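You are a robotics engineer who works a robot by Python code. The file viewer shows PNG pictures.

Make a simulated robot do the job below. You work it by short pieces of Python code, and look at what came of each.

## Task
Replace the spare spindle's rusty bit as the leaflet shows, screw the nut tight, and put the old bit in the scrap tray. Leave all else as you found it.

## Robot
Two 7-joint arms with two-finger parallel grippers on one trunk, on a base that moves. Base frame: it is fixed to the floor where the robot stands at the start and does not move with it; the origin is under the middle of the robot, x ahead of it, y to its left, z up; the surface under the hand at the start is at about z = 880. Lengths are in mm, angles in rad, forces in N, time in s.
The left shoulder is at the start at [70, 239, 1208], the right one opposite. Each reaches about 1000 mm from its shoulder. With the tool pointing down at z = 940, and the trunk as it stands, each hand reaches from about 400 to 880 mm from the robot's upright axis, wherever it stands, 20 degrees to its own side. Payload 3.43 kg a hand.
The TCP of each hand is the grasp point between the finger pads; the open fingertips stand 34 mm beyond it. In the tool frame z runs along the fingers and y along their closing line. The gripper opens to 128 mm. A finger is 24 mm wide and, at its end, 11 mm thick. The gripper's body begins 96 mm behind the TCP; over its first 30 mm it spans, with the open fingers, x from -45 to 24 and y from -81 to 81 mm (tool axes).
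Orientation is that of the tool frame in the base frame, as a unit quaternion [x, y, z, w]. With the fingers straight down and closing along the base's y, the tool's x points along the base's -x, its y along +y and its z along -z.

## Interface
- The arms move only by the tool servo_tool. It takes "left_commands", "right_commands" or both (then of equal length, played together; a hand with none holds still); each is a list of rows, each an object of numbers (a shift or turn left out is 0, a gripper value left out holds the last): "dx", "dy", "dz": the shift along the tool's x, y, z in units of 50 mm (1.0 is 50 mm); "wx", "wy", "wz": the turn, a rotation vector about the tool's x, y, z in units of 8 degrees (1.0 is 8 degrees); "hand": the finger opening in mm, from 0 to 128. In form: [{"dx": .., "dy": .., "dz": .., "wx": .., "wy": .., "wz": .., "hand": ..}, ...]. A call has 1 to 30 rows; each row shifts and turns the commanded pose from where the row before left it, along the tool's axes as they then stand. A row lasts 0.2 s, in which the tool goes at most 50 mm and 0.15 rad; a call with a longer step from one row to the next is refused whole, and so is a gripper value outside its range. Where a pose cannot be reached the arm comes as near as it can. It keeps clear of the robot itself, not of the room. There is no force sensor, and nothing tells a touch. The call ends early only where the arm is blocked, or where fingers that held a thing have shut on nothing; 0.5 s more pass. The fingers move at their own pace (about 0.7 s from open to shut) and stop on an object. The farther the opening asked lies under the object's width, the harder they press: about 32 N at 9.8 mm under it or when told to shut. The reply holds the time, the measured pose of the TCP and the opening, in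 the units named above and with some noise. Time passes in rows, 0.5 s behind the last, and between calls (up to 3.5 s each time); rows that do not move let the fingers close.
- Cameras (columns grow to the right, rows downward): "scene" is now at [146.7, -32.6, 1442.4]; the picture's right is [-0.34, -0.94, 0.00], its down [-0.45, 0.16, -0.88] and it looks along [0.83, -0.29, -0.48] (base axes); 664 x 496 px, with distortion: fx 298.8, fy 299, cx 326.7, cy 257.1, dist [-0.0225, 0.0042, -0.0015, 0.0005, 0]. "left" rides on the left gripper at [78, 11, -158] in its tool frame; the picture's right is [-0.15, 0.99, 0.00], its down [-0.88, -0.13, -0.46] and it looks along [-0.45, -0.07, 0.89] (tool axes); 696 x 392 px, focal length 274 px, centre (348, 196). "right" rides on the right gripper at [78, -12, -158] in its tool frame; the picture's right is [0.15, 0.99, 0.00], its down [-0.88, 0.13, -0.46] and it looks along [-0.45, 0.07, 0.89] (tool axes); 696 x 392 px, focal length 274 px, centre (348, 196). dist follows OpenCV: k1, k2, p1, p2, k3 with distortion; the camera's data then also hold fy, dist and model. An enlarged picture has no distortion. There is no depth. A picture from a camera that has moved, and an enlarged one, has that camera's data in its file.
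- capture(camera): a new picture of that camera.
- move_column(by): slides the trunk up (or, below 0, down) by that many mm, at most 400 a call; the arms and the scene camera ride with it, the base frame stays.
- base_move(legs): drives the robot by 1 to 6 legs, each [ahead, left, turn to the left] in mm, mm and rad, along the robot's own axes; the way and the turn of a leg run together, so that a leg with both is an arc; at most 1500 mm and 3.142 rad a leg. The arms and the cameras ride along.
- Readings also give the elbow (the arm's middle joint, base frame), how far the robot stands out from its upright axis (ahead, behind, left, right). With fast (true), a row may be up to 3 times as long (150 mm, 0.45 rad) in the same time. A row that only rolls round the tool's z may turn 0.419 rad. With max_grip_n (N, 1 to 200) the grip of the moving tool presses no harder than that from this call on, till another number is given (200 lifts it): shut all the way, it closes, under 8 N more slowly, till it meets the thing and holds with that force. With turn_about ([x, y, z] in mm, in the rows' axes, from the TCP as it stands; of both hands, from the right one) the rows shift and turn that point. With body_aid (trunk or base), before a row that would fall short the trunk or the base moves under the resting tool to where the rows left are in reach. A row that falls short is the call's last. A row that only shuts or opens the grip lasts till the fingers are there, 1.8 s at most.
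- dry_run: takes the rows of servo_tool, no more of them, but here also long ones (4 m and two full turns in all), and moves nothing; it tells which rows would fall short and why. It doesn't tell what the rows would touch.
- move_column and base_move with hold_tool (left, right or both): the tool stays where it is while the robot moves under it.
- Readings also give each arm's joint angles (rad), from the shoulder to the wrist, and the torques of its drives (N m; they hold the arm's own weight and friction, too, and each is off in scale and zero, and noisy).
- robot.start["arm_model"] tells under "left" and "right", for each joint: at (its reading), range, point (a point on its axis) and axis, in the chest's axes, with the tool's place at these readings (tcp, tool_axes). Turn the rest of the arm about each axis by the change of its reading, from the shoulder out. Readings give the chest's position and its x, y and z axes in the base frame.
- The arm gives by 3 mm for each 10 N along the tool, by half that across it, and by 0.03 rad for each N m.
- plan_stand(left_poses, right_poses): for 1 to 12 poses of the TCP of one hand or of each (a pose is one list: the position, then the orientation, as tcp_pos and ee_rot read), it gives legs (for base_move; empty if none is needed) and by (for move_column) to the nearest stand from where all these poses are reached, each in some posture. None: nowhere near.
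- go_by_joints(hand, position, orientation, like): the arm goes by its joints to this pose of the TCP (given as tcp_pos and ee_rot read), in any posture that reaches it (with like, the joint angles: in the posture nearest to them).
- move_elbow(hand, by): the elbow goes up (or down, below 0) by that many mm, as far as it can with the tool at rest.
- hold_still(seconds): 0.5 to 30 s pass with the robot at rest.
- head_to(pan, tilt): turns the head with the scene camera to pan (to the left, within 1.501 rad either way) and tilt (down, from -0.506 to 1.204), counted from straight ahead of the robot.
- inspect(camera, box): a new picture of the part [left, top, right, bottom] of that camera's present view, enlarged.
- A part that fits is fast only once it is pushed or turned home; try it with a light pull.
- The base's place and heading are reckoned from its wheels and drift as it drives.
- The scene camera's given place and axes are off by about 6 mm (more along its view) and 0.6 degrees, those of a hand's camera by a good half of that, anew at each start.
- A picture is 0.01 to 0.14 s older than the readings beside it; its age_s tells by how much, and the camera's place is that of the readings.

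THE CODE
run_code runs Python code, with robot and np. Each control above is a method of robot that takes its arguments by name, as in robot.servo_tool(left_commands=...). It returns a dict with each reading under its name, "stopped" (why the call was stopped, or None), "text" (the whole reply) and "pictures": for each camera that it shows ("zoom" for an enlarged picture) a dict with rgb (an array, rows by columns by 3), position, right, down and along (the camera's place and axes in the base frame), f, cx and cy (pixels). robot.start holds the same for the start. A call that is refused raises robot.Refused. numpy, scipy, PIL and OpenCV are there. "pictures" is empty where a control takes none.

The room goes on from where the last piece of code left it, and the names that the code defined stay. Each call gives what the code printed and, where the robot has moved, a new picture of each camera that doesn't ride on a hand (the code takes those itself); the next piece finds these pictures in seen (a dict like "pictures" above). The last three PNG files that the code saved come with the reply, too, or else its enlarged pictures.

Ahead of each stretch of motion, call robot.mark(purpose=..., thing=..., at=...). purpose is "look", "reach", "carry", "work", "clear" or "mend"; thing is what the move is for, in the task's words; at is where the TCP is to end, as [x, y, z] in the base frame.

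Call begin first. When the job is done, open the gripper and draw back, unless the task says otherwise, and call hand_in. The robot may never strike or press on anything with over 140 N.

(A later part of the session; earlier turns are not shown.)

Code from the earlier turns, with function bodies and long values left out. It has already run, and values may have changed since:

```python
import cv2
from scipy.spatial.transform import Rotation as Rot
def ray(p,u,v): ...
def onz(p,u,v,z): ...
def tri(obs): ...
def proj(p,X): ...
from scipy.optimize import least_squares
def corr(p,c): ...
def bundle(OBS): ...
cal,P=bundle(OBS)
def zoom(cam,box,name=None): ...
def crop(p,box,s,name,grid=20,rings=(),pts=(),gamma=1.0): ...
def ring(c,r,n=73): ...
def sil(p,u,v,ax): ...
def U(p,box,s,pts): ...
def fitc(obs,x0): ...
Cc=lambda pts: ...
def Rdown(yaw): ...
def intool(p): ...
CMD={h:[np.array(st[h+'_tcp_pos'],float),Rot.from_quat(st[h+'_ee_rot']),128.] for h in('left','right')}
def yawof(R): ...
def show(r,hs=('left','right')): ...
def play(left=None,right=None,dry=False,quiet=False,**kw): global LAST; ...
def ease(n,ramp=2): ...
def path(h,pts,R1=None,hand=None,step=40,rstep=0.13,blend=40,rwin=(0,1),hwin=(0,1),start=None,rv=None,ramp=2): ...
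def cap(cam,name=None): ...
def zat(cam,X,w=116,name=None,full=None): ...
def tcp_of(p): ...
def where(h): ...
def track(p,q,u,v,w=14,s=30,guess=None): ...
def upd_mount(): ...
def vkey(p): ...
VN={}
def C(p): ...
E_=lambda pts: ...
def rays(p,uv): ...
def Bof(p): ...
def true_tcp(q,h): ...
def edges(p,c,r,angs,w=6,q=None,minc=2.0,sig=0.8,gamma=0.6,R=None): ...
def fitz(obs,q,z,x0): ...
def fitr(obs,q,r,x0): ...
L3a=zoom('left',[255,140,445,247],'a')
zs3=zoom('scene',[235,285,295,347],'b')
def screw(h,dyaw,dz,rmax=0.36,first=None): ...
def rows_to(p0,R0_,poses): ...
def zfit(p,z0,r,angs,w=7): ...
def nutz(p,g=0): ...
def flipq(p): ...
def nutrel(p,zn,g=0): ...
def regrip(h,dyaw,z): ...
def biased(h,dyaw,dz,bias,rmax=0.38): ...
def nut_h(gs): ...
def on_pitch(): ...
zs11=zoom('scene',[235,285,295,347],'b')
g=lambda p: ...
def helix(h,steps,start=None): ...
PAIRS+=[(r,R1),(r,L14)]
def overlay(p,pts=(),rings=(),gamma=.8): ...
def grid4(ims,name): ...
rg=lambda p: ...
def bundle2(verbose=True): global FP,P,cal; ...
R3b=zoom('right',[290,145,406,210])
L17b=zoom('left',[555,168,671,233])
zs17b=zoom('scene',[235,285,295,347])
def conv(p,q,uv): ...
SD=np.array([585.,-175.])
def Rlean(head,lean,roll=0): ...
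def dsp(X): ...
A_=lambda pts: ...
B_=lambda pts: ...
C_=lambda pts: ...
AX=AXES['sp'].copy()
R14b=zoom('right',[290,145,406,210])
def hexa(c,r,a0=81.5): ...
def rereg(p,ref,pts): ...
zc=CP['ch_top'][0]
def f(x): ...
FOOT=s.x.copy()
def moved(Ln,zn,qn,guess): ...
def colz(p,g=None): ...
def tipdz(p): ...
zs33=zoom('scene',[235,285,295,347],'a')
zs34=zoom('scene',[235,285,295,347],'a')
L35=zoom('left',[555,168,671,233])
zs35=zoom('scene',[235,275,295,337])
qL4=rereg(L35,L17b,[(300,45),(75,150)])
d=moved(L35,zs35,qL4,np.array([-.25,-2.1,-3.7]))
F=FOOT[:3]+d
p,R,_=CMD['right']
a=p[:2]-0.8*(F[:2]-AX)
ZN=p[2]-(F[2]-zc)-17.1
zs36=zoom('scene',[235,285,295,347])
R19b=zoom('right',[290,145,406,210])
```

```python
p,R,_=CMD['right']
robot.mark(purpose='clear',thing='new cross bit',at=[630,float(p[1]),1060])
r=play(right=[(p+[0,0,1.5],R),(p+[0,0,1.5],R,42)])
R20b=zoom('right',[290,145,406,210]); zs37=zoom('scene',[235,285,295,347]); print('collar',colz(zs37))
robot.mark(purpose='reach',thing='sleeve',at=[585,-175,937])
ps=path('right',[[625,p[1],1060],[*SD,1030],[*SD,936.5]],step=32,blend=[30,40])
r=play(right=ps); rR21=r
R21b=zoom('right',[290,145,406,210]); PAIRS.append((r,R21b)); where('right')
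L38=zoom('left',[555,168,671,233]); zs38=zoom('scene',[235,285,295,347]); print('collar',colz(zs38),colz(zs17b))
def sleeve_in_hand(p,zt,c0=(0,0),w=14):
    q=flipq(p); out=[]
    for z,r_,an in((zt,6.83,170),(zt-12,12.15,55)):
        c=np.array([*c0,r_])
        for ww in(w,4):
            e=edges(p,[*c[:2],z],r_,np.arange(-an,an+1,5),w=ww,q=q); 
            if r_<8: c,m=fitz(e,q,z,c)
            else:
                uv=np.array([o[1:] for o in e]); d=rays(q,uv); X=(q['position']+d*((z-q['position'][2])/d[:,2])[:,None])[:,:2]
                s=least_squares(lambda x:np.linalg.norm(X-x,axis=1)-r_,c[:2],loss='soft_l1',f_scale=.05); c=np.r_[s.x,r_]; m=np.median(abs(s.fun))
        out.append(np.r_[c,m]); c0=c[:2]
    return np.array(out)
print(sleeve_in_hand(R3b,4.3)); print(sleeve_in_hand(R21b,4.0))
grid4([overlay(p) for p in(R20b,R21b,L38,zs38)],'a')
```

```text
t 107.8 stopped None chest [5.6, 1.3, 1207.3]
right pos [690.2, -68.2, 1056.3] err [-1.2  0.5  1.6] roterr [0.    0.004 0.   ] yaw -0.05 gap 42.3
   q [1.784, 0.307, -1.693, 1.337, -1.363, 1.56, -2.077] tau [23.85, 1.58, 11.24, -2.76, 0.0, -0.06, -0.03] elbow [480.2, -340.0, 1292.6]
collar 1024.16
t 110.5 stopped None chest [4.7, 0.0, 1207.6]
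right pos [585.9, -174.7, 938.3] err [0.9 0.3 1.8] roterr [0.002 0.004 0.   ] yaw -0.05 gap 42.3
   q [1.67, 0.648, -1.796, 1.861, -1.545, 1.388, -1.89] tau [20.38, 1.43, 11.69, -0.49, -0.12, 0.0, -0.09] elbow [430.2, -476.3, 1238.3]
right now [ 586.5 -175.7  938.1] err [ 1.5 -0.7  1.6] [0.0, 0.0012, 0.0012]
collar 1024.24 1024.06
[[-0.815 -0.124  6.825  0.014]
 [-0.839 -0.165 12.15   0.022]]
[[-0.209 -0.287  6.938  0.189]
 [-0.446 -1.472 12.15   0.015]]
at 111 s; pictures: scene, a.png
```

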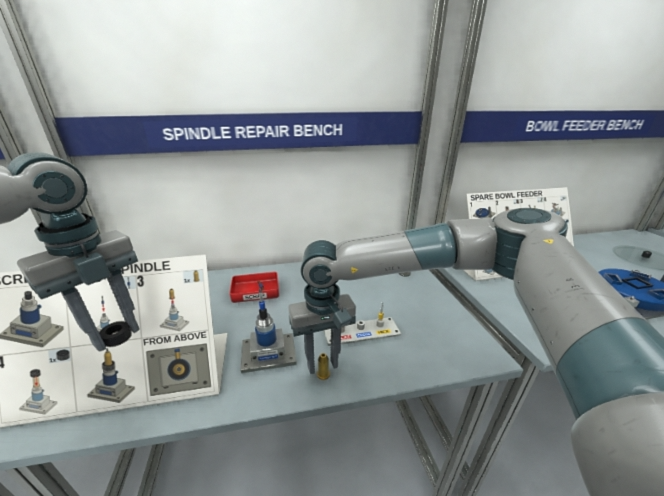

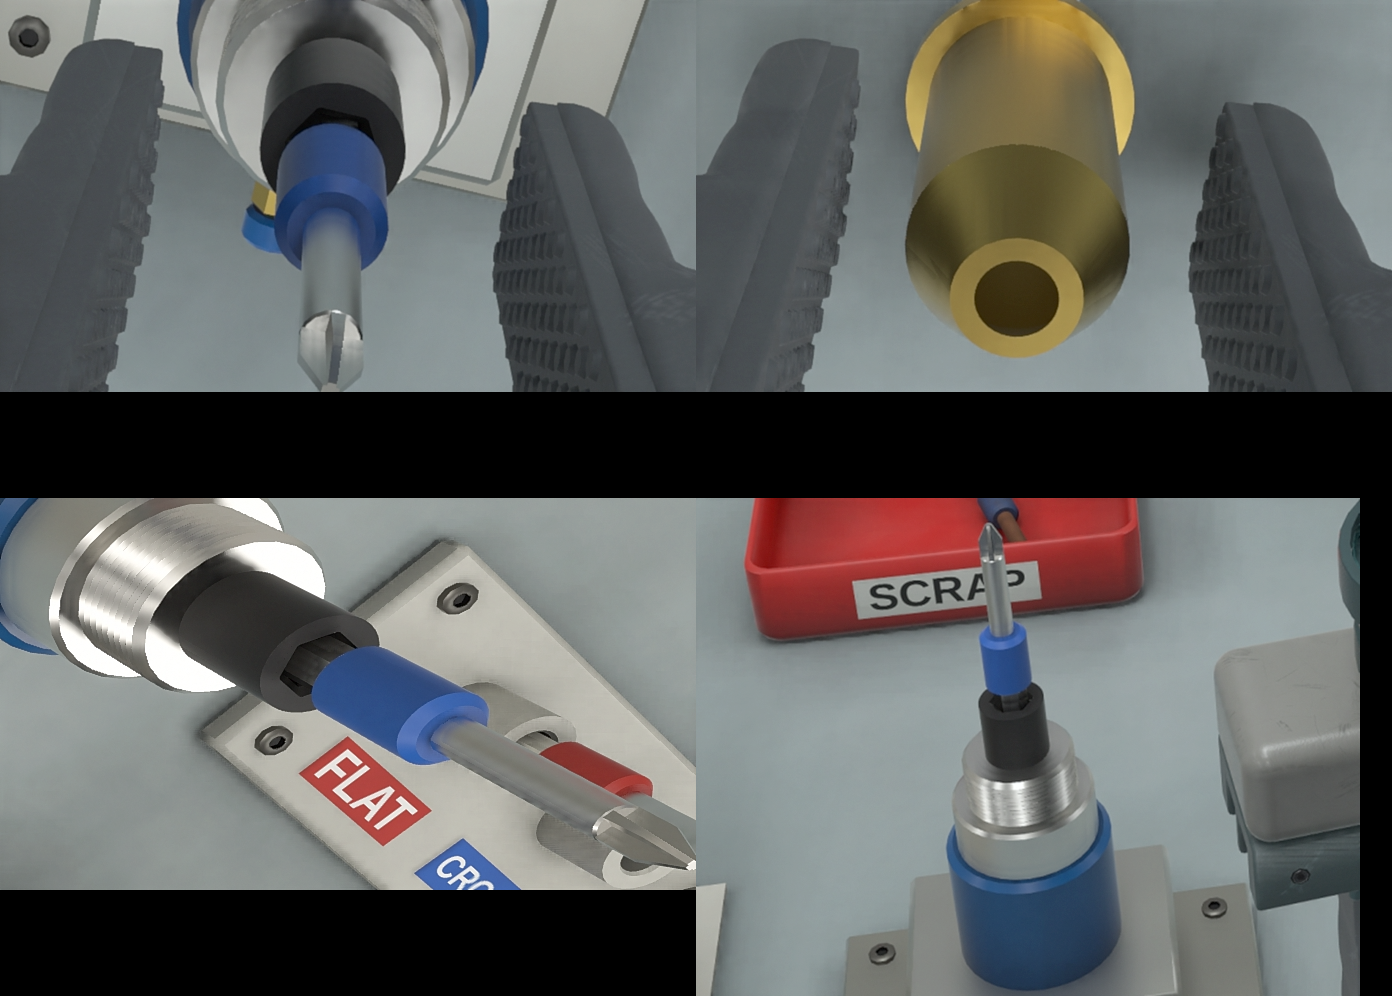

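```python
p,R,_=CMD['right']; p=p+[-0.3,-1.2,0]
r=play(right=[(p,R,31),(p,R,12.5)])
R22b=zoom('right',[290,145,406,210]); sh=sleeve_in_hand(R22b,4.2,(-.5,-.2),8); print(sh)
assert 22<r['right_finger_gap']<26 and abs(sh[0,0]-sh[1,0])<0.6
a=AX+[1.2,-0.4]-sh[:,:2].mean(0); print(a)
robot.mark(purpose='carry',thing='sleeve',at=[*map(float,a),1056])
ps=path('right',[[p[0],p[1],1156],[*a,1158],[*a,1128]],step=36,blend=[100,16],ramp=2.6)
ps+=[(np.array([*a,z]),R) for z in(1118,1107,1097,1090,1087)]
print([q[0].round(0).tolist() for q in ps])
r=play(right=ps); where('right')
R23b=zoom('right',[290,145,406,210]); L39=zoom('left',[555,168,671,233]); zs39=zoom('scene',[235,275,295,337]); R23a=zoom('right',[240,65,460,189])
print(sleeve_in_hand(R23b,4.2,(-.5,-.2),8))
grid4([overlay(p) for p in(R23a,R23b,L39,zs39)],'a')
```

```text
t 111.9 stopped None chest [4.6, -0.1, 1207.6]
right pos [583.8, -175.2, 938.2] err [-0.9  1.   1.7] roterr [0.    0.004 0.   ] yaw -0.05 gap 23.8
   q [1.669, 0.648, -1.796, 1.862, -1.545, 1.389, -1.888] tau [20.45, -0.23, 12.18, -1.05, -0.07, 0.03, 0.01] elbow [428.1, -473.0, 1237.7]
[[-0.011 -0.181  6.819  0.015]
 [-0.025 -0.184 12.15   0.029]]
[691.577 -68.558]
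[[585.0, -176.0, 945.0], [585.0, -176.0, 964.0], [585.0, -176.0, 996.0], [585.0, -176.0, 1031.0], [585.0, -176.0, 1066.0], [588.0, -173.0, 1100.0], [598.0, -163.0, 1132.0], [618.0, -143.0, 1152.0], [642.0, -118.0, 1157.0], [667.0, -94.0, 1158.0], [688.0, -72.0, 1155.0], [692.0, -69.0, 1136.0], [692.0, -69.0, 1128.0], [692.0, -69.0, 1118.0], [692.0, -69.0, 1107.0], [692.0, -69.0, 1097.0], [692.0, -69.0, 1090.0], [692.0, -69.0, 1087.0]]
t 116.5 stopped None chest [5.5, 1.4, 1207.3]
right pos [690.6, -68.2, 1090.6] err [-1.   0.4  3.6] roterr [0.    0.004 0.   ] yaw -0.05 gap 23.8
   q [1.824, 0.298, -1.674, 1.306, -1.332, 1.607, -2.093] tau [23.66, 1.68, 11.38, -2.13, -0.09, -0.01, -0.01] elbow [477.7, -335.5, 1307.7]
right now [ 692.1  -66.8 1090.6] err [0.5 1.8 3.6] [0.0017, 0.0019, 0.0029]
[[ 0.011 -0.175  6.826  0.022]
 [-0.011 -0.191 12.15   0.027]]
at 116 s; pictures: scene, a.png
```

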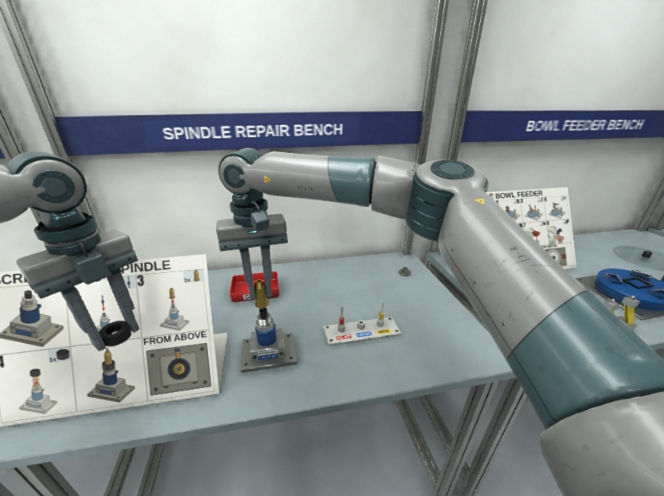

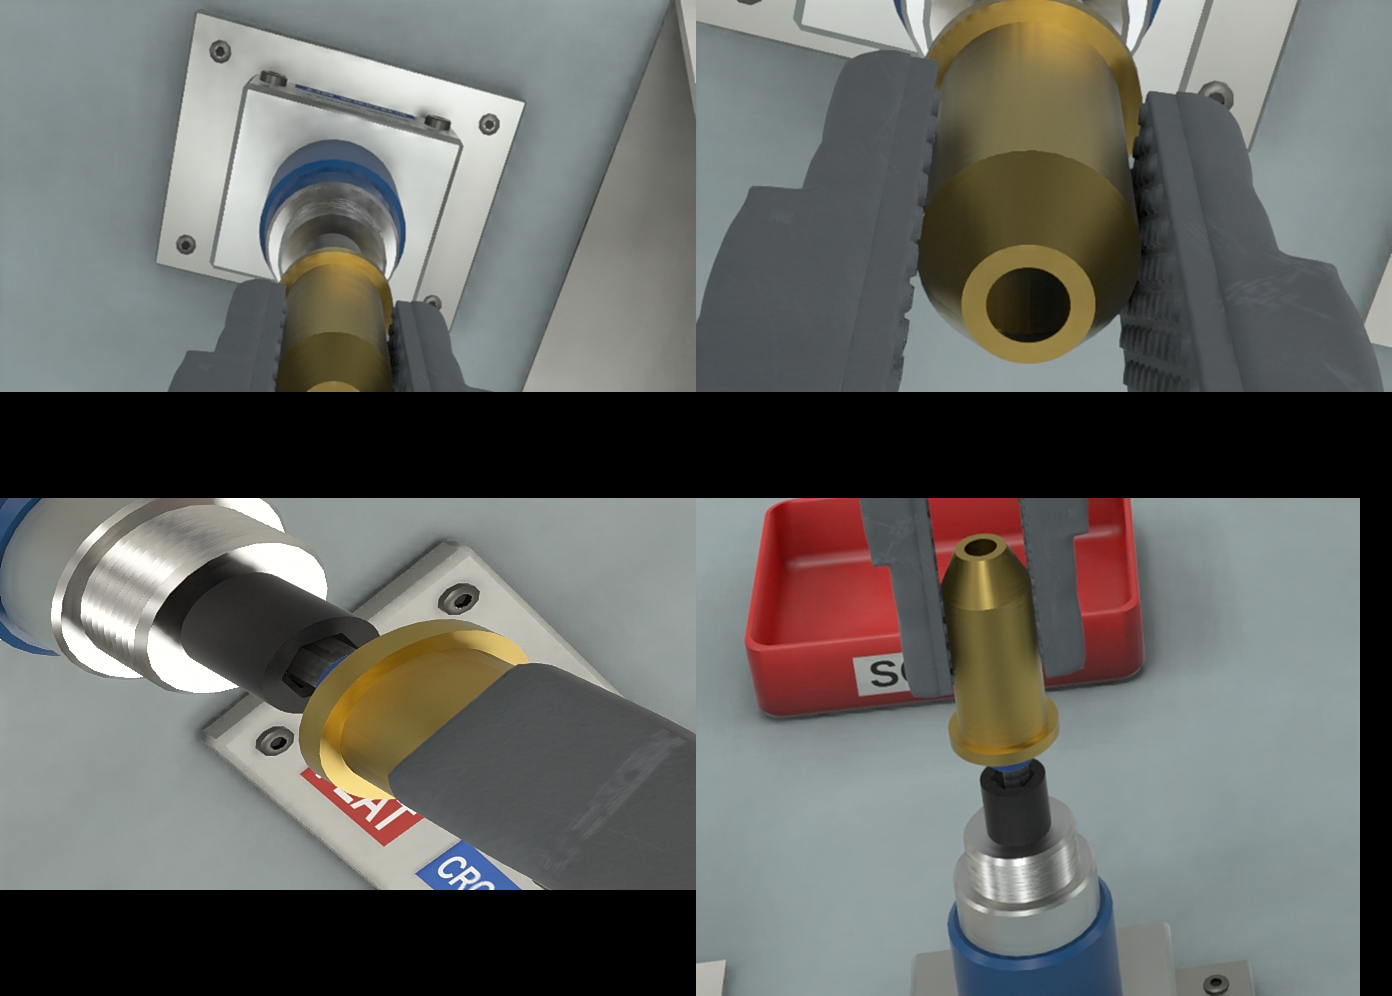

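```python
def fit3(views,x0,r=None,ws=(8,4)):
    """views: (picture, pose, angles); one level circle"""
    x=np.array(x0,float)
    for w in ws:
        D=[(q,rays(q,np.array([o[1:] for o in edges(p,x[:3],x[3],an,w=w,q=q)]))) for p,q,an in views]
        def f(x):
            return np.concatenate([np.linalg.norm((q['position']+d*((x[2]-q['position'][2])/d[:,2])[:,None])[:,:2]-x[:2],axis=1)-x[3] for q,d in D]+[[0 if r is None else 10*(x[3]-r)]])
        s=least_squares(f,x,loss='soft_l1',f_scale=.1); x=s.x
    return x,float(np.median(abs(s.fun)))
qL5=rereg(L39,L17b,[(300,45),(75,150)]); qS5=C(zs39)
x,m=fit3([(L39,qL5,np.arange(-80,81,5)),(zs39,qS5,np.arange(-85,86,5))],[*AX,1032.3,15]); print('foot',x,x[:2]-AX,m)
xs,m=fitz(edges(zs39,[*x[:2],x[2]+62.2],4.3,np.arange(0,360,10),w=4),qS5,x[2]+62.2,[*AX,4.3]); print('top hole',xs[:2]-AX,xs[2],m)
grid4([overlay(L39,rings=[proj(qL5,ring(x[:3],x[3]))]),overlay(zs39,rings=[proj(qS5,ring(x[:3],x[3]))])],'a')
```

```text
shift [-0.468  0.138]
foot [ 690.927  -67.742 1032.596   15.086] [0.568 0.599] 0.06786302636755615
top hole [0.348 0.541] 4.173832656505818 0.03074103758181046
at 116 s; pictures: a.png
```

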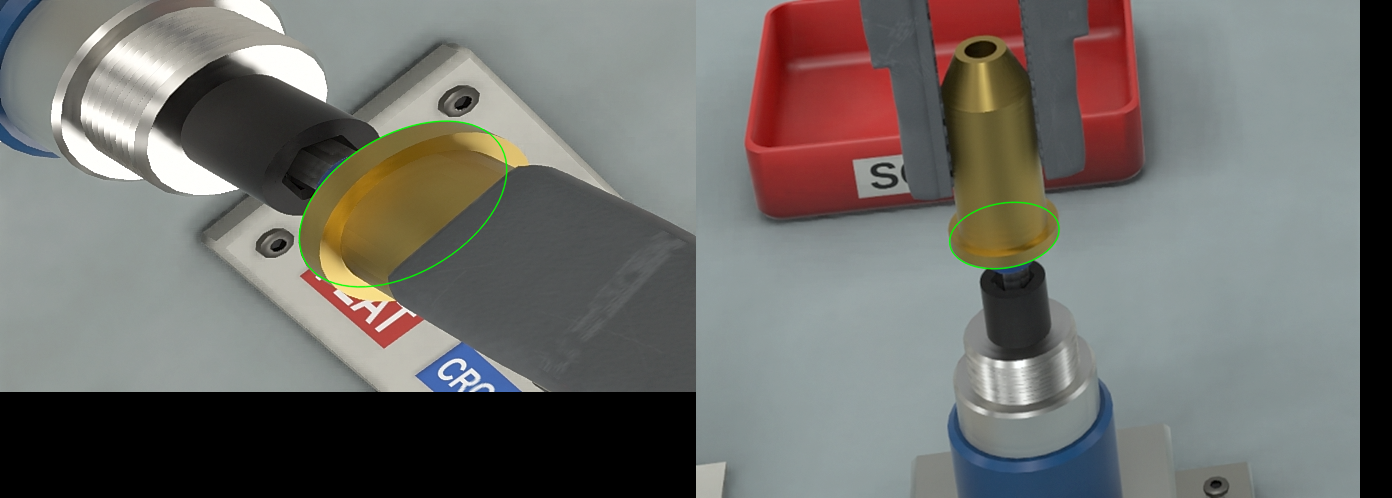

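```python
p,R,_=CMD['right']; a=p[:2]+[-.5,-.5]; ZS=p[2]-33.2
robot.mark(purpose='work',thing='sleeve',at=[*map(float,a),1057])
r=play(right=[([*a,ZS+d],R) for d in(31,27,23,19.5,16,12,8,4,1,-1.5,-3.5)]); where('right')
R24b=zoom('right',[290,145,406,210]); L40=zoom('left',[555,168,671,233]); zs40=zoom('scene',[235,285,295,347])
print(sleeve_in_hand(R24b,4.2,(0,-.2),6))
qL6=rereg(L40,L17b,[(75,150),(463,102)]); qS6=C(zs40)
print('shoulder z',zfit(zs40,1050,12.2,np.arange(-30,31,5),w=6),'at first',zfit(zs3,1050,12.2,np.arange(-30,31,5),w=4))
x,m=fit3([(L40,qL6,np.arange(-80,81,5)),(zs40,qS6,np.arange(-85,86,5))],[*AX,999.4,15.08],15.08,(5,3)); print('foot',x,x[:2]-AX,m)
grid4([overlay(p) for p in(R24b,L40,zs40)],'a')
```

```text
t 118.9 stopped None chest [5.0, 0.4, 1206.8]
right pos [690.2, -68.7, 1055.9] err [-0.9  0.4  5.6] roterr [0.002 0.002 0.   ] yaw -0.05 gap 23.8
   q [1.792, 0.307, -1.709, 1.335, -1.351, 1.55, -2.08] tau [19.79, 0.31, 8.28, -1.77, 0.12, -0.03, 0.01] elbow [478.0, -337.6, 1293.7]
right now [ 690.5  -68.8 1056.4] err [-0.6  0.3  6.1] [0.0006, -0.0014, 0.0023]
[[ 0.01  -0.174  6.829  0.008]
 [-0.008 -0.19  12.15   0.026]]
shift [ 0.602 -2.827]
shoulder z 1049.18 at first 1049.46
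foot [690.298 -68.768 999.165  15.084] [-0.06  -0.427] 0.08918188752051925
at 119 s; pictures: scene, a.png
```

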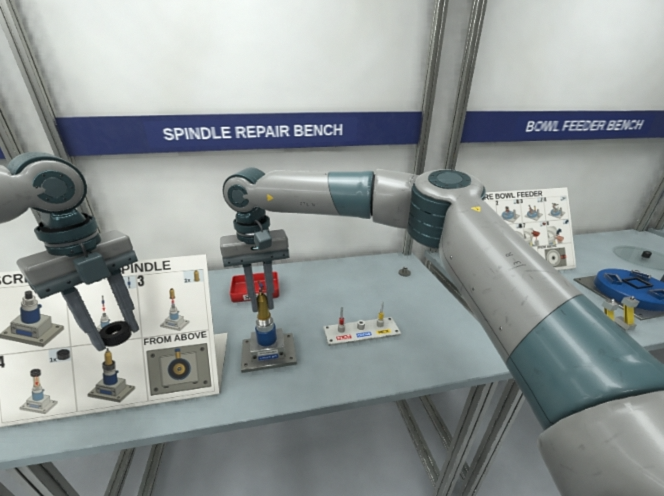

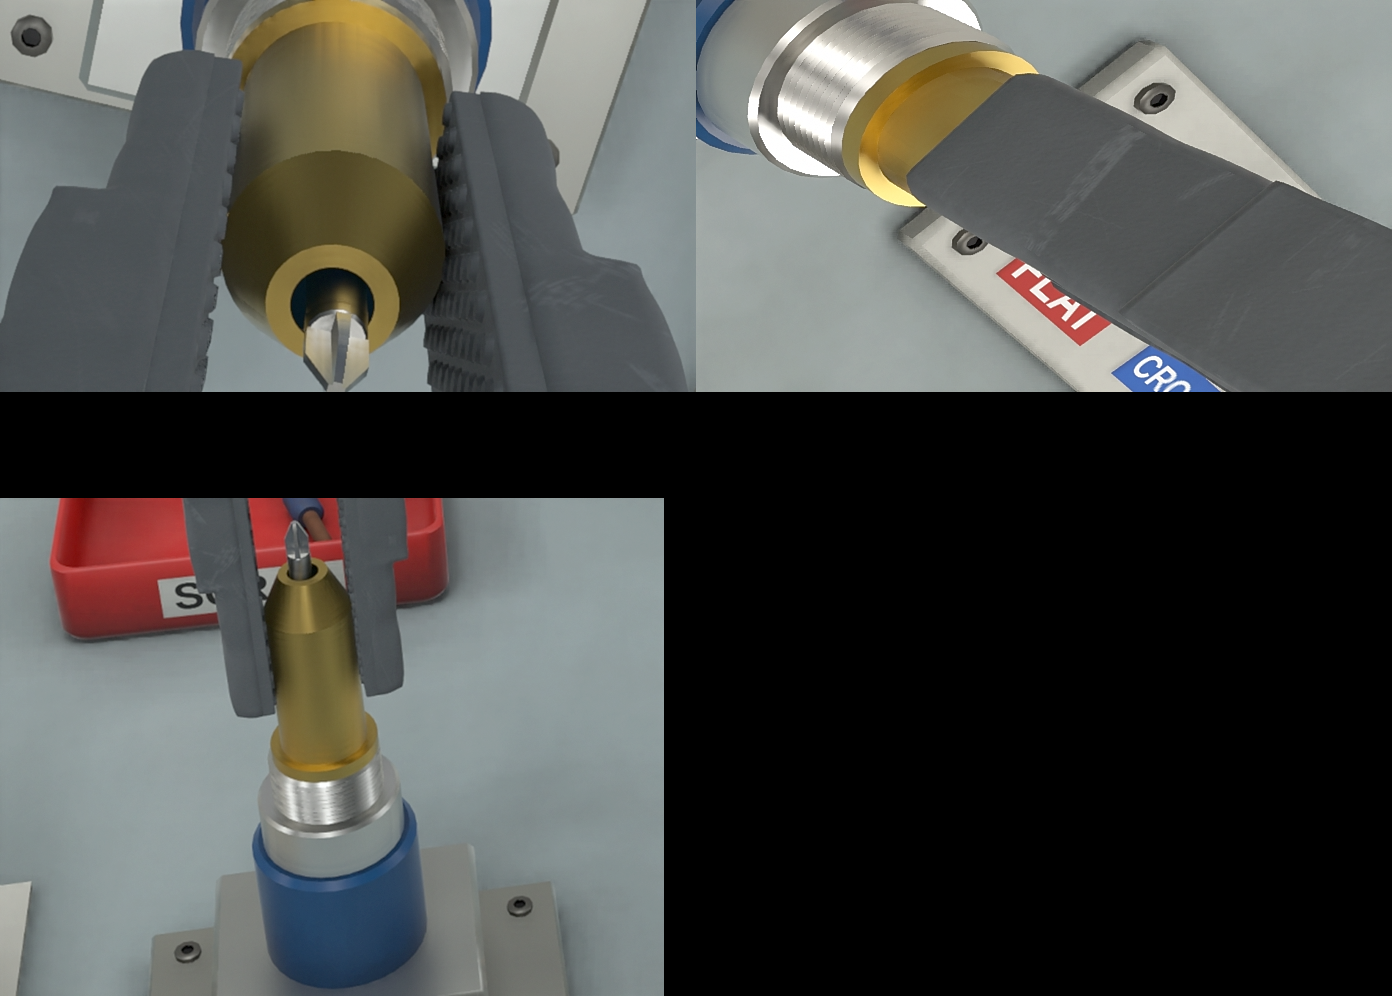

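```python
N1=zoom('left',[285,143,411,214]); 
def nutpose(p,x0,views=None,an_out=None):
    q=flipq(p); x=np.array(x0,float)
    spec=[(0,21.95,np.r_[-60:61:4,125:236:4] if an_out is None else an_out),(0,12.65,np.r_[-80:81:5]),(-18.1,22.0,np.r_[-50:51:4])]
    for w in(5,3):
        R=Rot.from_rotvec([x[3],x[4],0]); D=[]
        for dz,r_,an in spec: D.append((dz,r_,rays(q,np.array([o[1:] for o in edges(p,x[:3]+R.apply([0,0,dz]),r_,an,w=w,q=q,R=R,minc=1)]))))
        def f(x):
            R=Rot.from_rotvec([x[3],x[4],0]); o=R.inv().apply(q['position']-x[:3]); out=[]
            for dz,r_,d in D:
                d=R.inv().apply(d); out.append(np.linalg.norm((o+d*((dz-o[2])/d[:,2])[:,None])[:,:2],axis=1)-r_)
            return np.concatenate(out)
        s=least_squares(f,x,loss='soft_l1',f_scale=.05); x=s.x
    R=Rot.from_rotvec([x[3],x[4],0])
    return x,np.median(abs(s.fun)),[proj(q,x[:3]+R.apply(ring([0,0,dz],r_))) for dz,r_,_ in spec]
x,m,rg=nutpose(N1,[0,-.15,-14.5,0,0]); print(x,m); NP=x
x2,m,rg2=nutpose(L3a,[0.2,-.15,-12.5,0,0],an_out=np.r_[-60:61:4,113:126:3,-125:-112:3]); print('first grip',x2,m)
S=cap('scene'); zn=zat('scene',[618,190,1092],83,None,S)
grid4([overlay(N1,rings=rg,gamma=.55),overlay(N1,gamma=.55),overlay(zn,gamma=.6)],'a')
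```

```text
[ -0.386  -0.059 -13.588  -0.      0.013] 0.03016463786530199
first grip [ -0.08   -0.116 -12.437   0.001   0.007] 0.04042536086158677
at 119 s; pictures: a.png
```

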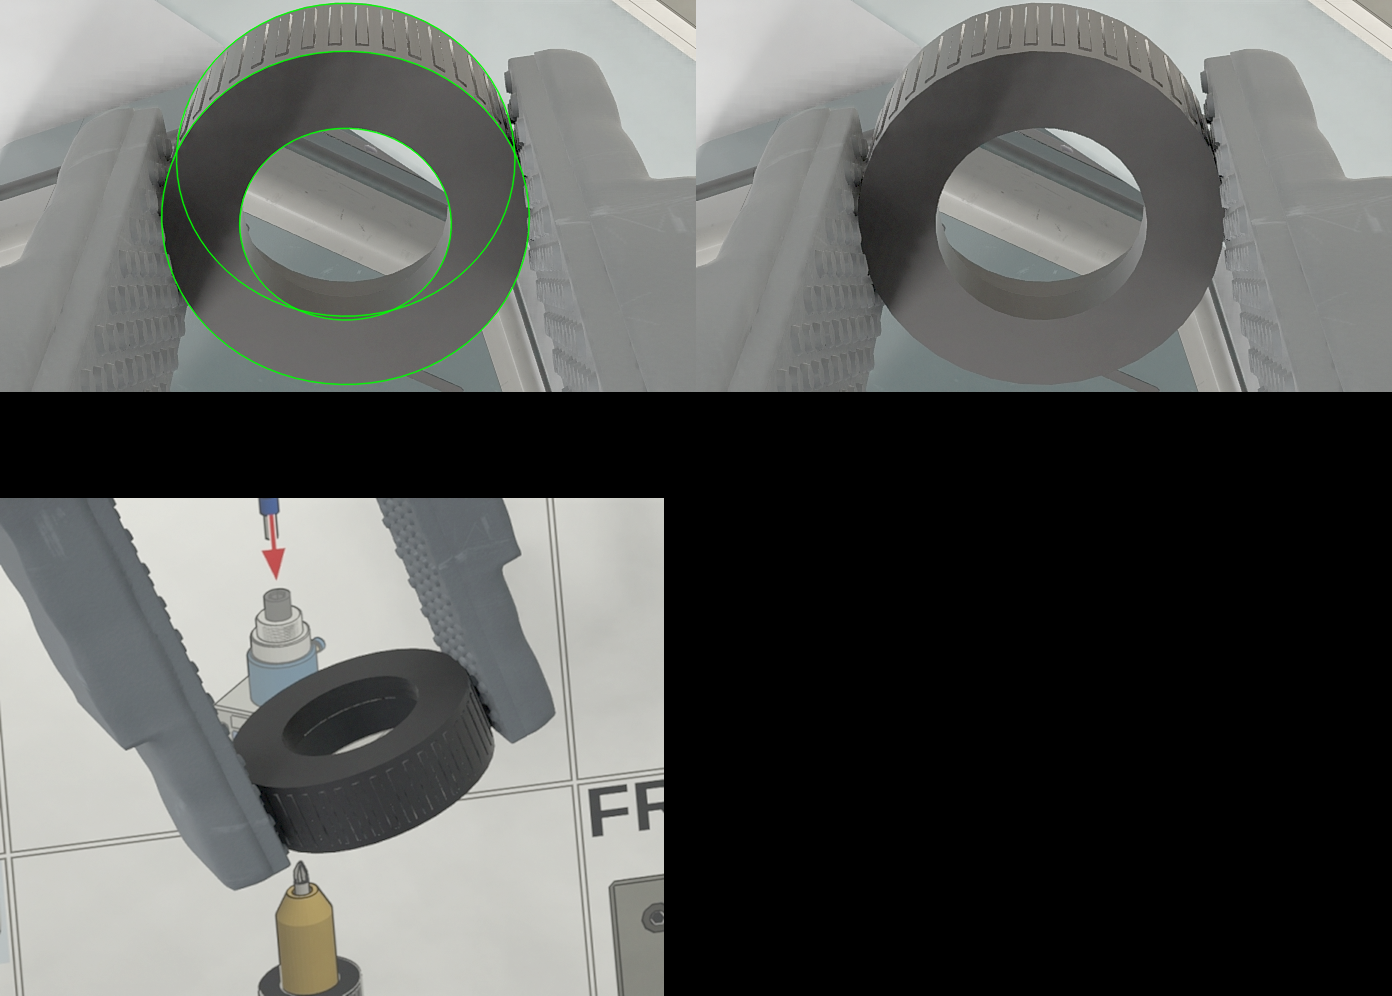

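```python
p,R,_=CMD['right']
robot.mark(purpose='clear',thing='sleeve',at=[650,-350,1130])
r=play(right=[(p+[0,.3,2.5],R),(p+[0,.3,2.5],R,56)])
p=CMD['right'][0]
pr=path('right',[[p[0],p[1],1140],[650,-350,1130]],hand=128,step=38,blend=28,hwin=(0.3,1))
pl=path('left',[[640,20,1135],[*AX,1140],[*AX,1100]],rv=[0,0,1.22],step=32,blend=[50,20],rwin=(0,0.85),ramp=2.6)
Rl=pl[-1][1]
pl+=[(np.array([*AX,z]),Rl) for z in(1092,1085,1080.5,1078)]
pl=[(CMD['left'][0],CMD['left'][1])]*4+pl
for i in range(len(pl)): j=min(i,len(pr)-1); print(pl[i][0].round(0),pr[j][0].round(0),np.linalg.norm((pl[i][0]-pr[j][0])[:2]).round(0))
r=play(left=pl,right=pr,dry=True); assert 'short' not in r['text']
robot.mark(purpose='carry',thing='nut',at=[*map(float,AX),1030])
r=play(left=pl,right=pr); where('left')
N2=zoom('left',[285,143,411,214]); zs41=zoom('scene',[235,285,295,347]); R25=cap('right'); R25b=zat('right',[*AX,1025],140,None,R25)
grid4([overlay(p,gamma=.65) for p in(N2,R25b,R25,zs41)],'a')
```

```text
t 119.7 stopped None chest [5.8, 0.9, 1208.1]
right pos [689.8, -69.4, 1053.5] err [-1.3 -0.6  0.7] roterr [0.    0.004 0.   ] yaw -0.05 gap 55.4
   q [1.789, 0.307, -1.71, 1.339, -1.353, 1.546, -2.079] tau [24.56, 1.53, 11.48, -2.58, -0.01, 0.02, -0.09] elbow [481.9, -338.7, 1293.6]
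[ 618.  190. 1115.] [ 691.  -69. 1063.] 269.0
[ 618.  190. 1115.] [ 691.  -69. 1089.] 269.0
[ 618.  190. 1115.] [ 691.  -71. 1125.] 271.0
[ 618.  190. 1115.] [ 686. -100. 1139.] 298.0
[ 619.  184. 1116.] [ 681. -136. 1138.] 326.0
[ 621.  169. 1117.] [ 676. -172. 1136.] 345.0
[ 624.  145. 1120.] [ 671. -207. 1135.] 356.0
[ 627.  119. 1123.] [ 666. -243. 1134.] 364.0
[ 631.   92. 1126.] [ 660. -279. 1133.] 372.0
[ 634.   66. 1130.] [ 655. -314. 1131.] 381.0
[ 639.   40. 1132.] [ 652. -340. 1130.] 380.0
[ 647.   15. 1135.] [ 650. -350. 1130.] 365.0
[ 658.  -10. 1137.] [ 650. -350. 1130.] 340.0
[ 670.  -33. 1138.] [ 650. -350. 1130.] 317.0
[ 684.  -57. 1139.] [ 650. -350. 1130.] 295.0
[ 690.  -68. 1121.] [ 650. -350. 1130.] 285.0
[ 690.  -68. 1106.] [ 650. -350. 1130.] 285.0
[ 690.  -68. 1100.] [ 650. -350. 1130.] 285.0
[ 690.  -68. 1092.] [ 650. -350. 1130.] 285.0
[ 690.  -68. 1085.] [ 650. -350. 1130.] 285.0
[ 690.  -68. 1080.] [ 650. -350. 1130.] 285.0
[ 690.  -68. 1078.] [ 650. -350. 1130.] 285.0
dry 22 every row is in reach
t 125.3 stopped None chest [6.3, -2.3, 1207.2]
left pos [689.1, -68.4, 1075.3] err [-1.3 -0.1 -2.7] roterr [ 0.001  0.002 -0.002] yaw -1.315 gap 43.1
   q [1.885, -0.014, -1.859, 1.059, -1.155, 1.482, 2.834] tau [29.19, 4.28, 9.61, -7.3, -0.19, -0.03, -0.12] elbow [480.0, 202.1, 1331.5]
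right pos [648.8, -348.9, 1131.5] err [-1.2  1.1  1.5] roterr [-0.002 -0.002  0.002] yaw -0.048 gap 127.9
   q [1.916, 0.829, -1.679, 1.513, -1.353, 1.73, -2.407] tau [20.03, -4.19, 11.27, -2.32, 0.03, 0.08, -0.02] elbow [365.9, -533.2, 1311.4]
left now [ 688.8  -68.7 1077.8] err [-1.6 -0.3 -0.2] [0.001, 0.0011, -0.0021]
at 125 s; pictures: scene, a.png
```

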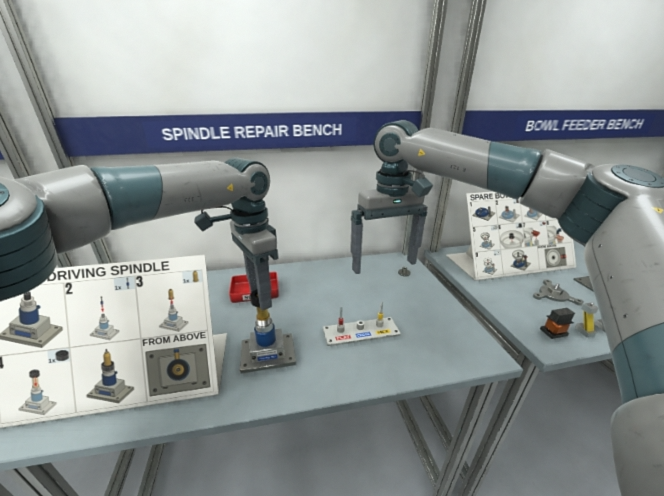

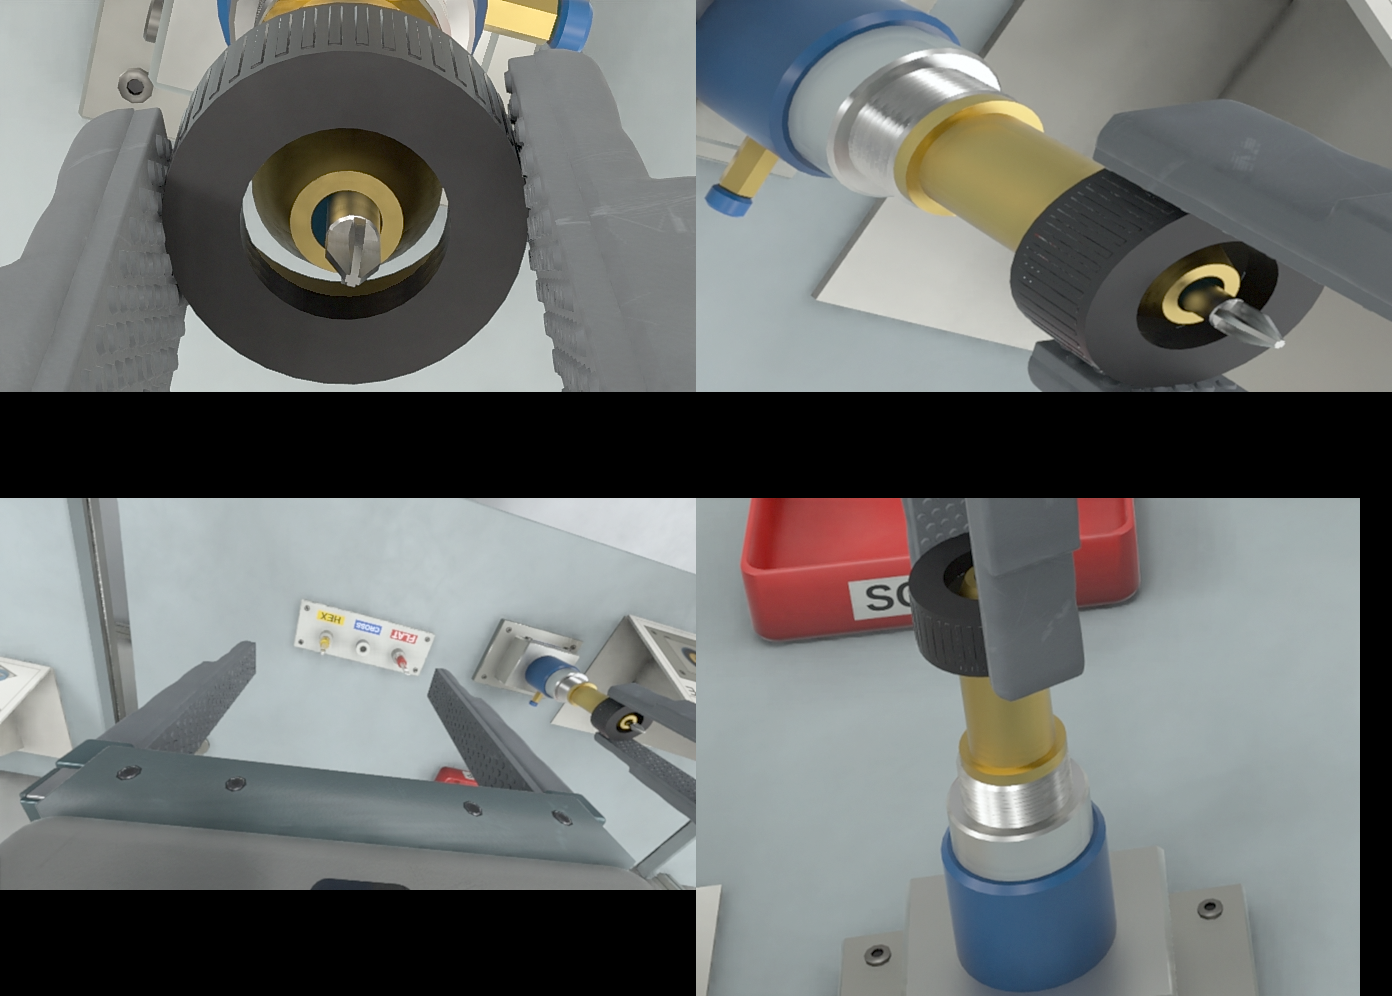

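```python
N2w=zoom('left',[250,55,450,168]); R25w=zoom('right',[465,112,605,191])
def blob(p,u,v,w=9):
    g=cv2.GaussianBlur(cv2.cvtColor(p['rgb'],cv2.COLOR_RGB2GRAY).astype(np.float32),(0,0),3.0); u0,v0=int(round(u)),int(round(v))
    M=g[v0-w:v0+w+1,u0-w:u0+w+1]; j,i=np.unravel_index(M[1:-1,1:-1].argmin(),(2*w-1,2*w-1)); i+=1;j+=1; sub=lambda a,b,c:0.5*(a-c)/(a-2*b+c)
    return u0-w+i+sub(*M[j,i-1:i+2]),v0-w+j+sub(*M[j-1:j+2,i])
def localize(p,keys):
    ob=[(P[k],np.array(blob(p,*proj(corr(p,cal[p['cam']]),P[k])))) for k in keys]; q0=corr(p,cal[p['cam']])
    s=least_squares(lambda x:np.r_[np.concatenate([proj(corr(q0,x),X)-uv for X,uv in ob]),x/[.8,.8,.8,.002,.002,.002]],np.zeros(6),x_scale='jac'); VN[vkey(p)]=s.x; print(p['cam'],s.x[:3],s.x[3:]*1e3,s.fun[:-6].round(1)); return [uv for X,uv in ob]
p1=localize(N2w,['sFR','sFL','sBL']); p2=localize(R25w,['sFR','sFL','sBR'])
qa,qb,qc=C(N2),C(R25b),C(zs41)
nt,m=fit3([(N2,qa,np.r_[-80:81:5]),(R25b,qb,np.r_[-60:100:5])],[689.3,-68.5,1063,12.65],12.65,(9,4)); print('nut top',nt[:2]-AX,nt[2:],m)
sl,m=fit3([(N2,qa,np.r_[-120:121:8]),(R25b,qb,np.r_[-130:131:8])],[689.7,-68.7,1061.7,6.83],6.83,(7,4)); print('sleeve top',sl[:2]-AX,sl[2:],m)
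fl,m=fit3([(zs41,qc,np.r_[-85:86:5]),(R25b,qb,np.r_[-80:81:5])],[690,-68.7,999.3,15.08],15.08,(5,3)); print('flange',fl[:2]-AX,fl[2:],m)
print(true_tcp(qa,'left')[0])
rg=lambda q:[proj(q,ring(c[:3],c[3])) for c in(nt,sl,fl)]
grid4([overlay(N2w,p1),overlay(R25w,p2),overlay(N2,rings=rg(qa)),overlay(R25b,rings=rg(qb))],'a')
```

```text
left [ 0.547 -0.054  0.775] [-0.277  1.224  0.244] [ 0.7 -0.4  0.6  0.2 -1.   0.2]
right [ 0.082 -1.172  0.429] [ 2.967 -1.84  -1.329] [ 0.9 -0.2 -1.1  0.1  0.3 -0.4]
nut top [-1.011 -0.667] [1062.317   12.632] 0.04956338098354163
sleeve top [-0.817 -0.704] [1061.182    6.853] 0.059801831823411256
flange [ 0.052 -0.505] [999.01   15.078] 0.18111866260964682
[ 689.555  -68.922 1077.086]
at 125 s; pictures: a.png
```

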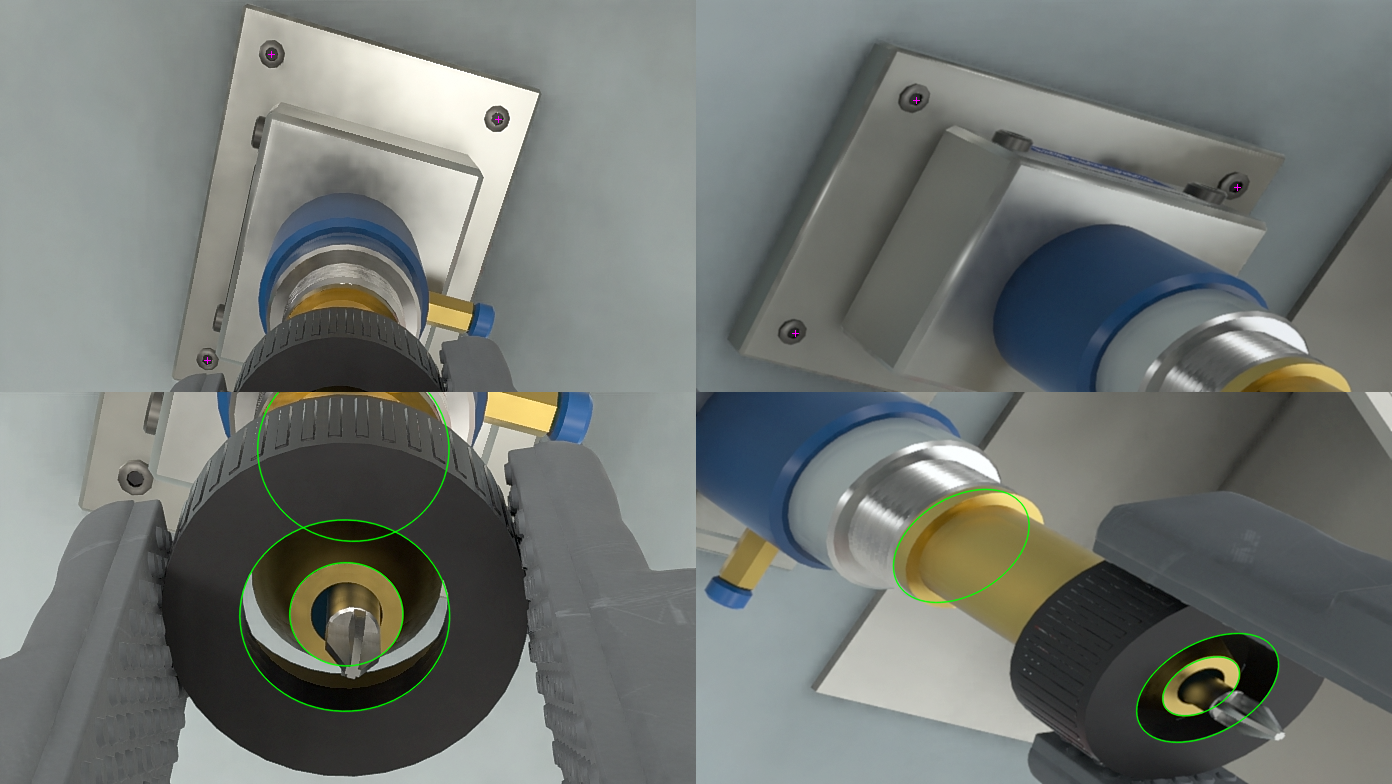

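```python
p,R,_=CMD['left']; a=p[:2]+[.85,.55]
zz=(1076,1072,1067,1061,1054,1047,1041,1037,1034,1031.8,1030.3)
r=play(left=[([*(p[:2]+(a-p[:2])*min(1,(i+1)/6)),z],R) for i,z in enumerate(zz)]); where('left')
def nut_state(g,name='a'):
    global Nb,Rb,Sb
    Nw=zoom('left',[250,55,450,168]); Rw=zoom('right',[465,112,605,191]); Nb=zoom('left',[285,143,411,214]); Rb=zoom('right',[530,160,660,233]); Sb=zoom('scene',[235,285,295,347])
    localize(Rw,['sFR','sFL','sBR'])
    x,m,_=nutpose(Nb,NP,an_out=np.r_[-60:61:4,113:126:3,-125:-112:3]); print('nut in hand',x,round(m,3))
    print('nut top, scene',zfit(Sb,g,12.7,np.arange(-65,-30,3)),zfit(Sb,g,22.05,np.arange(-135,-110,2)))
    grid4([overlay(p,gamma=.6) for p in(Nb,Rb,Nw,Sb)],name)
print('reference tight',zfit(zs3,1011,12.7,np.arange(-65,-30,3)),zfit(zs3,1011,22.05,np.arange(-135,-110,2)),'thread start',zfit(zs11,1017,12.7,np.arange(-65,-30,3)))
nut_state(1016.8); N3=Nb
```

```text
t 127.7 stopped None chest [6.4, -2.8, 1207.2]
left pos [690.7, -68.1, 1029.8] err [-0.5 -0.3 -0.5] roterr [ 0.002 -0.001 -0.002] yaw -1.315 gap 43.2
   q [1.831, -0.007, -1.887, 1.094, -1.194, 1.417, 2.855] tau [28.01, 3.4, 8.87, -6.71, -0.1, 0.23, -0.08] elbow [487.0, 204.5, 1305.7]
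left now [ 690.8  -69.1 1030.8] err [-0.4 -1.3  0.5] [0.0002, 0.0005, -0.0031]
reference tight 1010.6 1010.45 thread start 1016.7
right [ 0.114 -1.152  0.5  ] [ 2.835 -1.653 -1.471] [ 0.6  0.  -1.   0.1  0.5 -0.7]
nut in hand [ -0.369  -0.103 -13.982   0.001   0.011] 0.032
nut top, scene 1016.5 1016.39
at 128 s; pictures: scene, a.png
```

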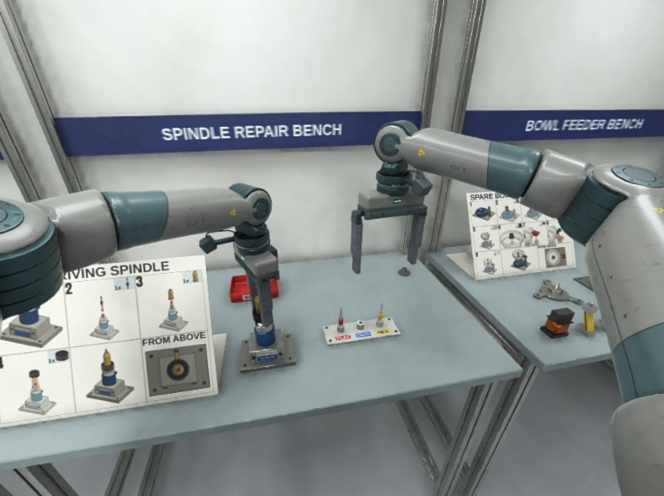

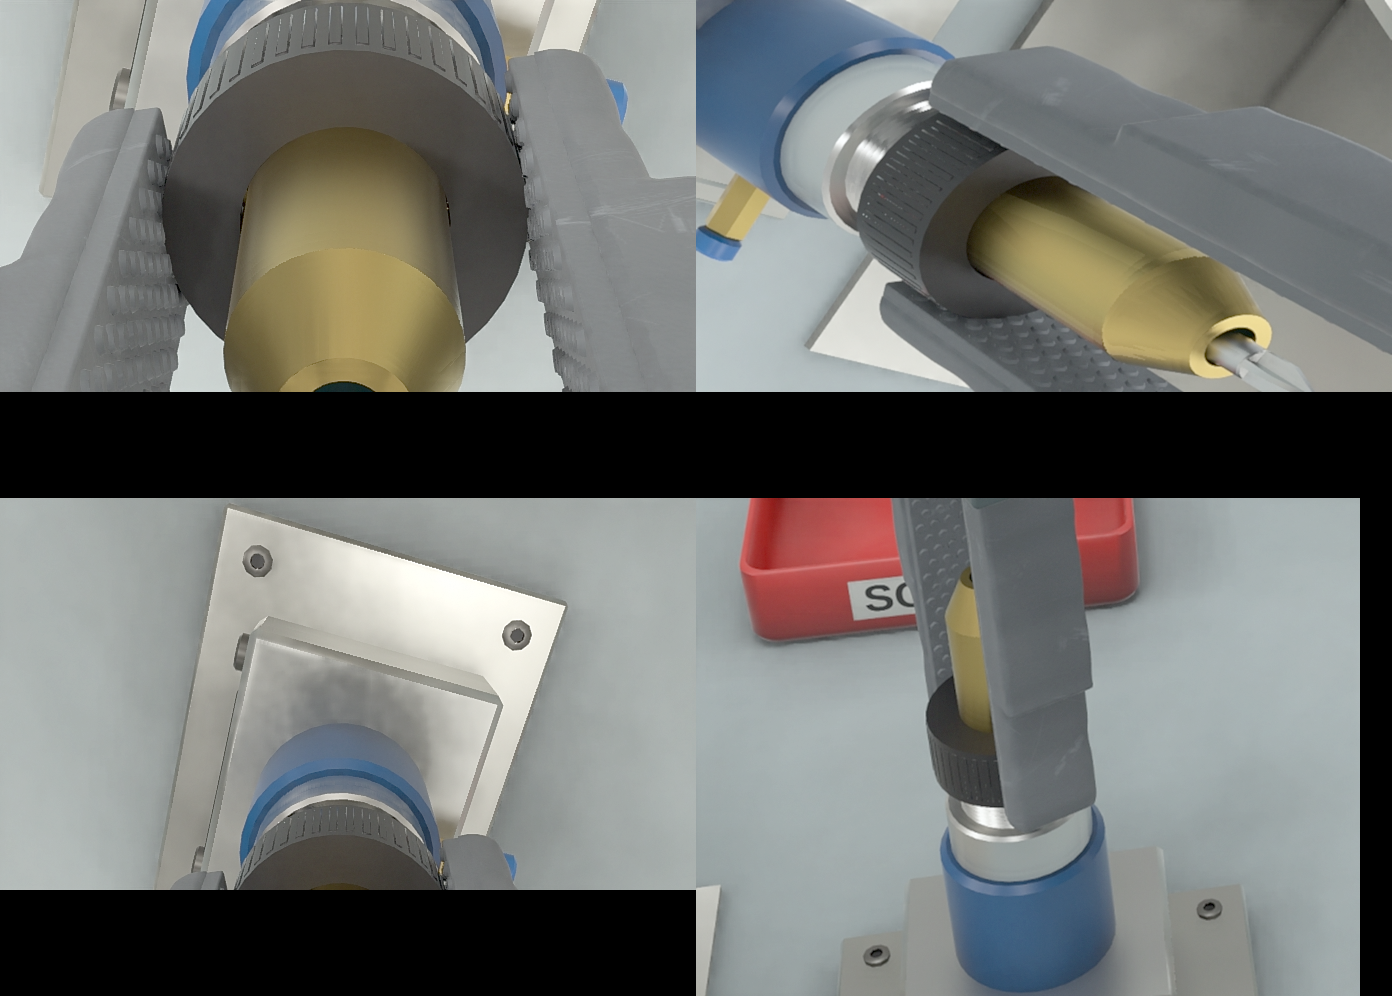

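```python
robot.mark(purpose='work',thing='nut',at=[*map(float,AX),1029])
ps=biased('left',-5.62,-1.35,-0.4); dxy=np.array([690.75,-68.25])-CMD['left'][0][:2]
ps=[(p+np.r_[dxy,0]*min(1,(i+1)/4),R) for i,(p,R) in enumerate(ps)]
r=play(left=ps); where('left'); TIN=5.62
nut_state(1015.3)
```

```text
t 131.8 stopped None chest [5.9, -2.4, 1206.8]
left pos [690.9, -68.6, 1029.0] err [ 0.1 -0.3  0.5] roterr [ 0.002 -0.001  0.001] yaw -0.649 gap 43.2
   q [1.676, 0.017, -1.583, 1.093, -1.477, 1.606, -2.712] tau [25.48, 0.52, 8.56, -3.12, 0.04, 0.1, -0.25] elbow [498.4, 216.6, 1252.1]
left now [ 688.8  -69.2 1029.7] err [-1.9 -0.9  1.2] [-0.001, 0.0005, 0.001]
right [ 0.027 -1.141  0.425] [ 2.905 -1.759 -1.34 ] [ 0.7 -0.1 -1.   0.1  0.2 -0.5]
nut in hand [ -0.475  -0.066 -13.732   0.      0.021] 0.033
nut top, scene 1015.24 1014.92
at 132 s; pictures: scene, a.png
```

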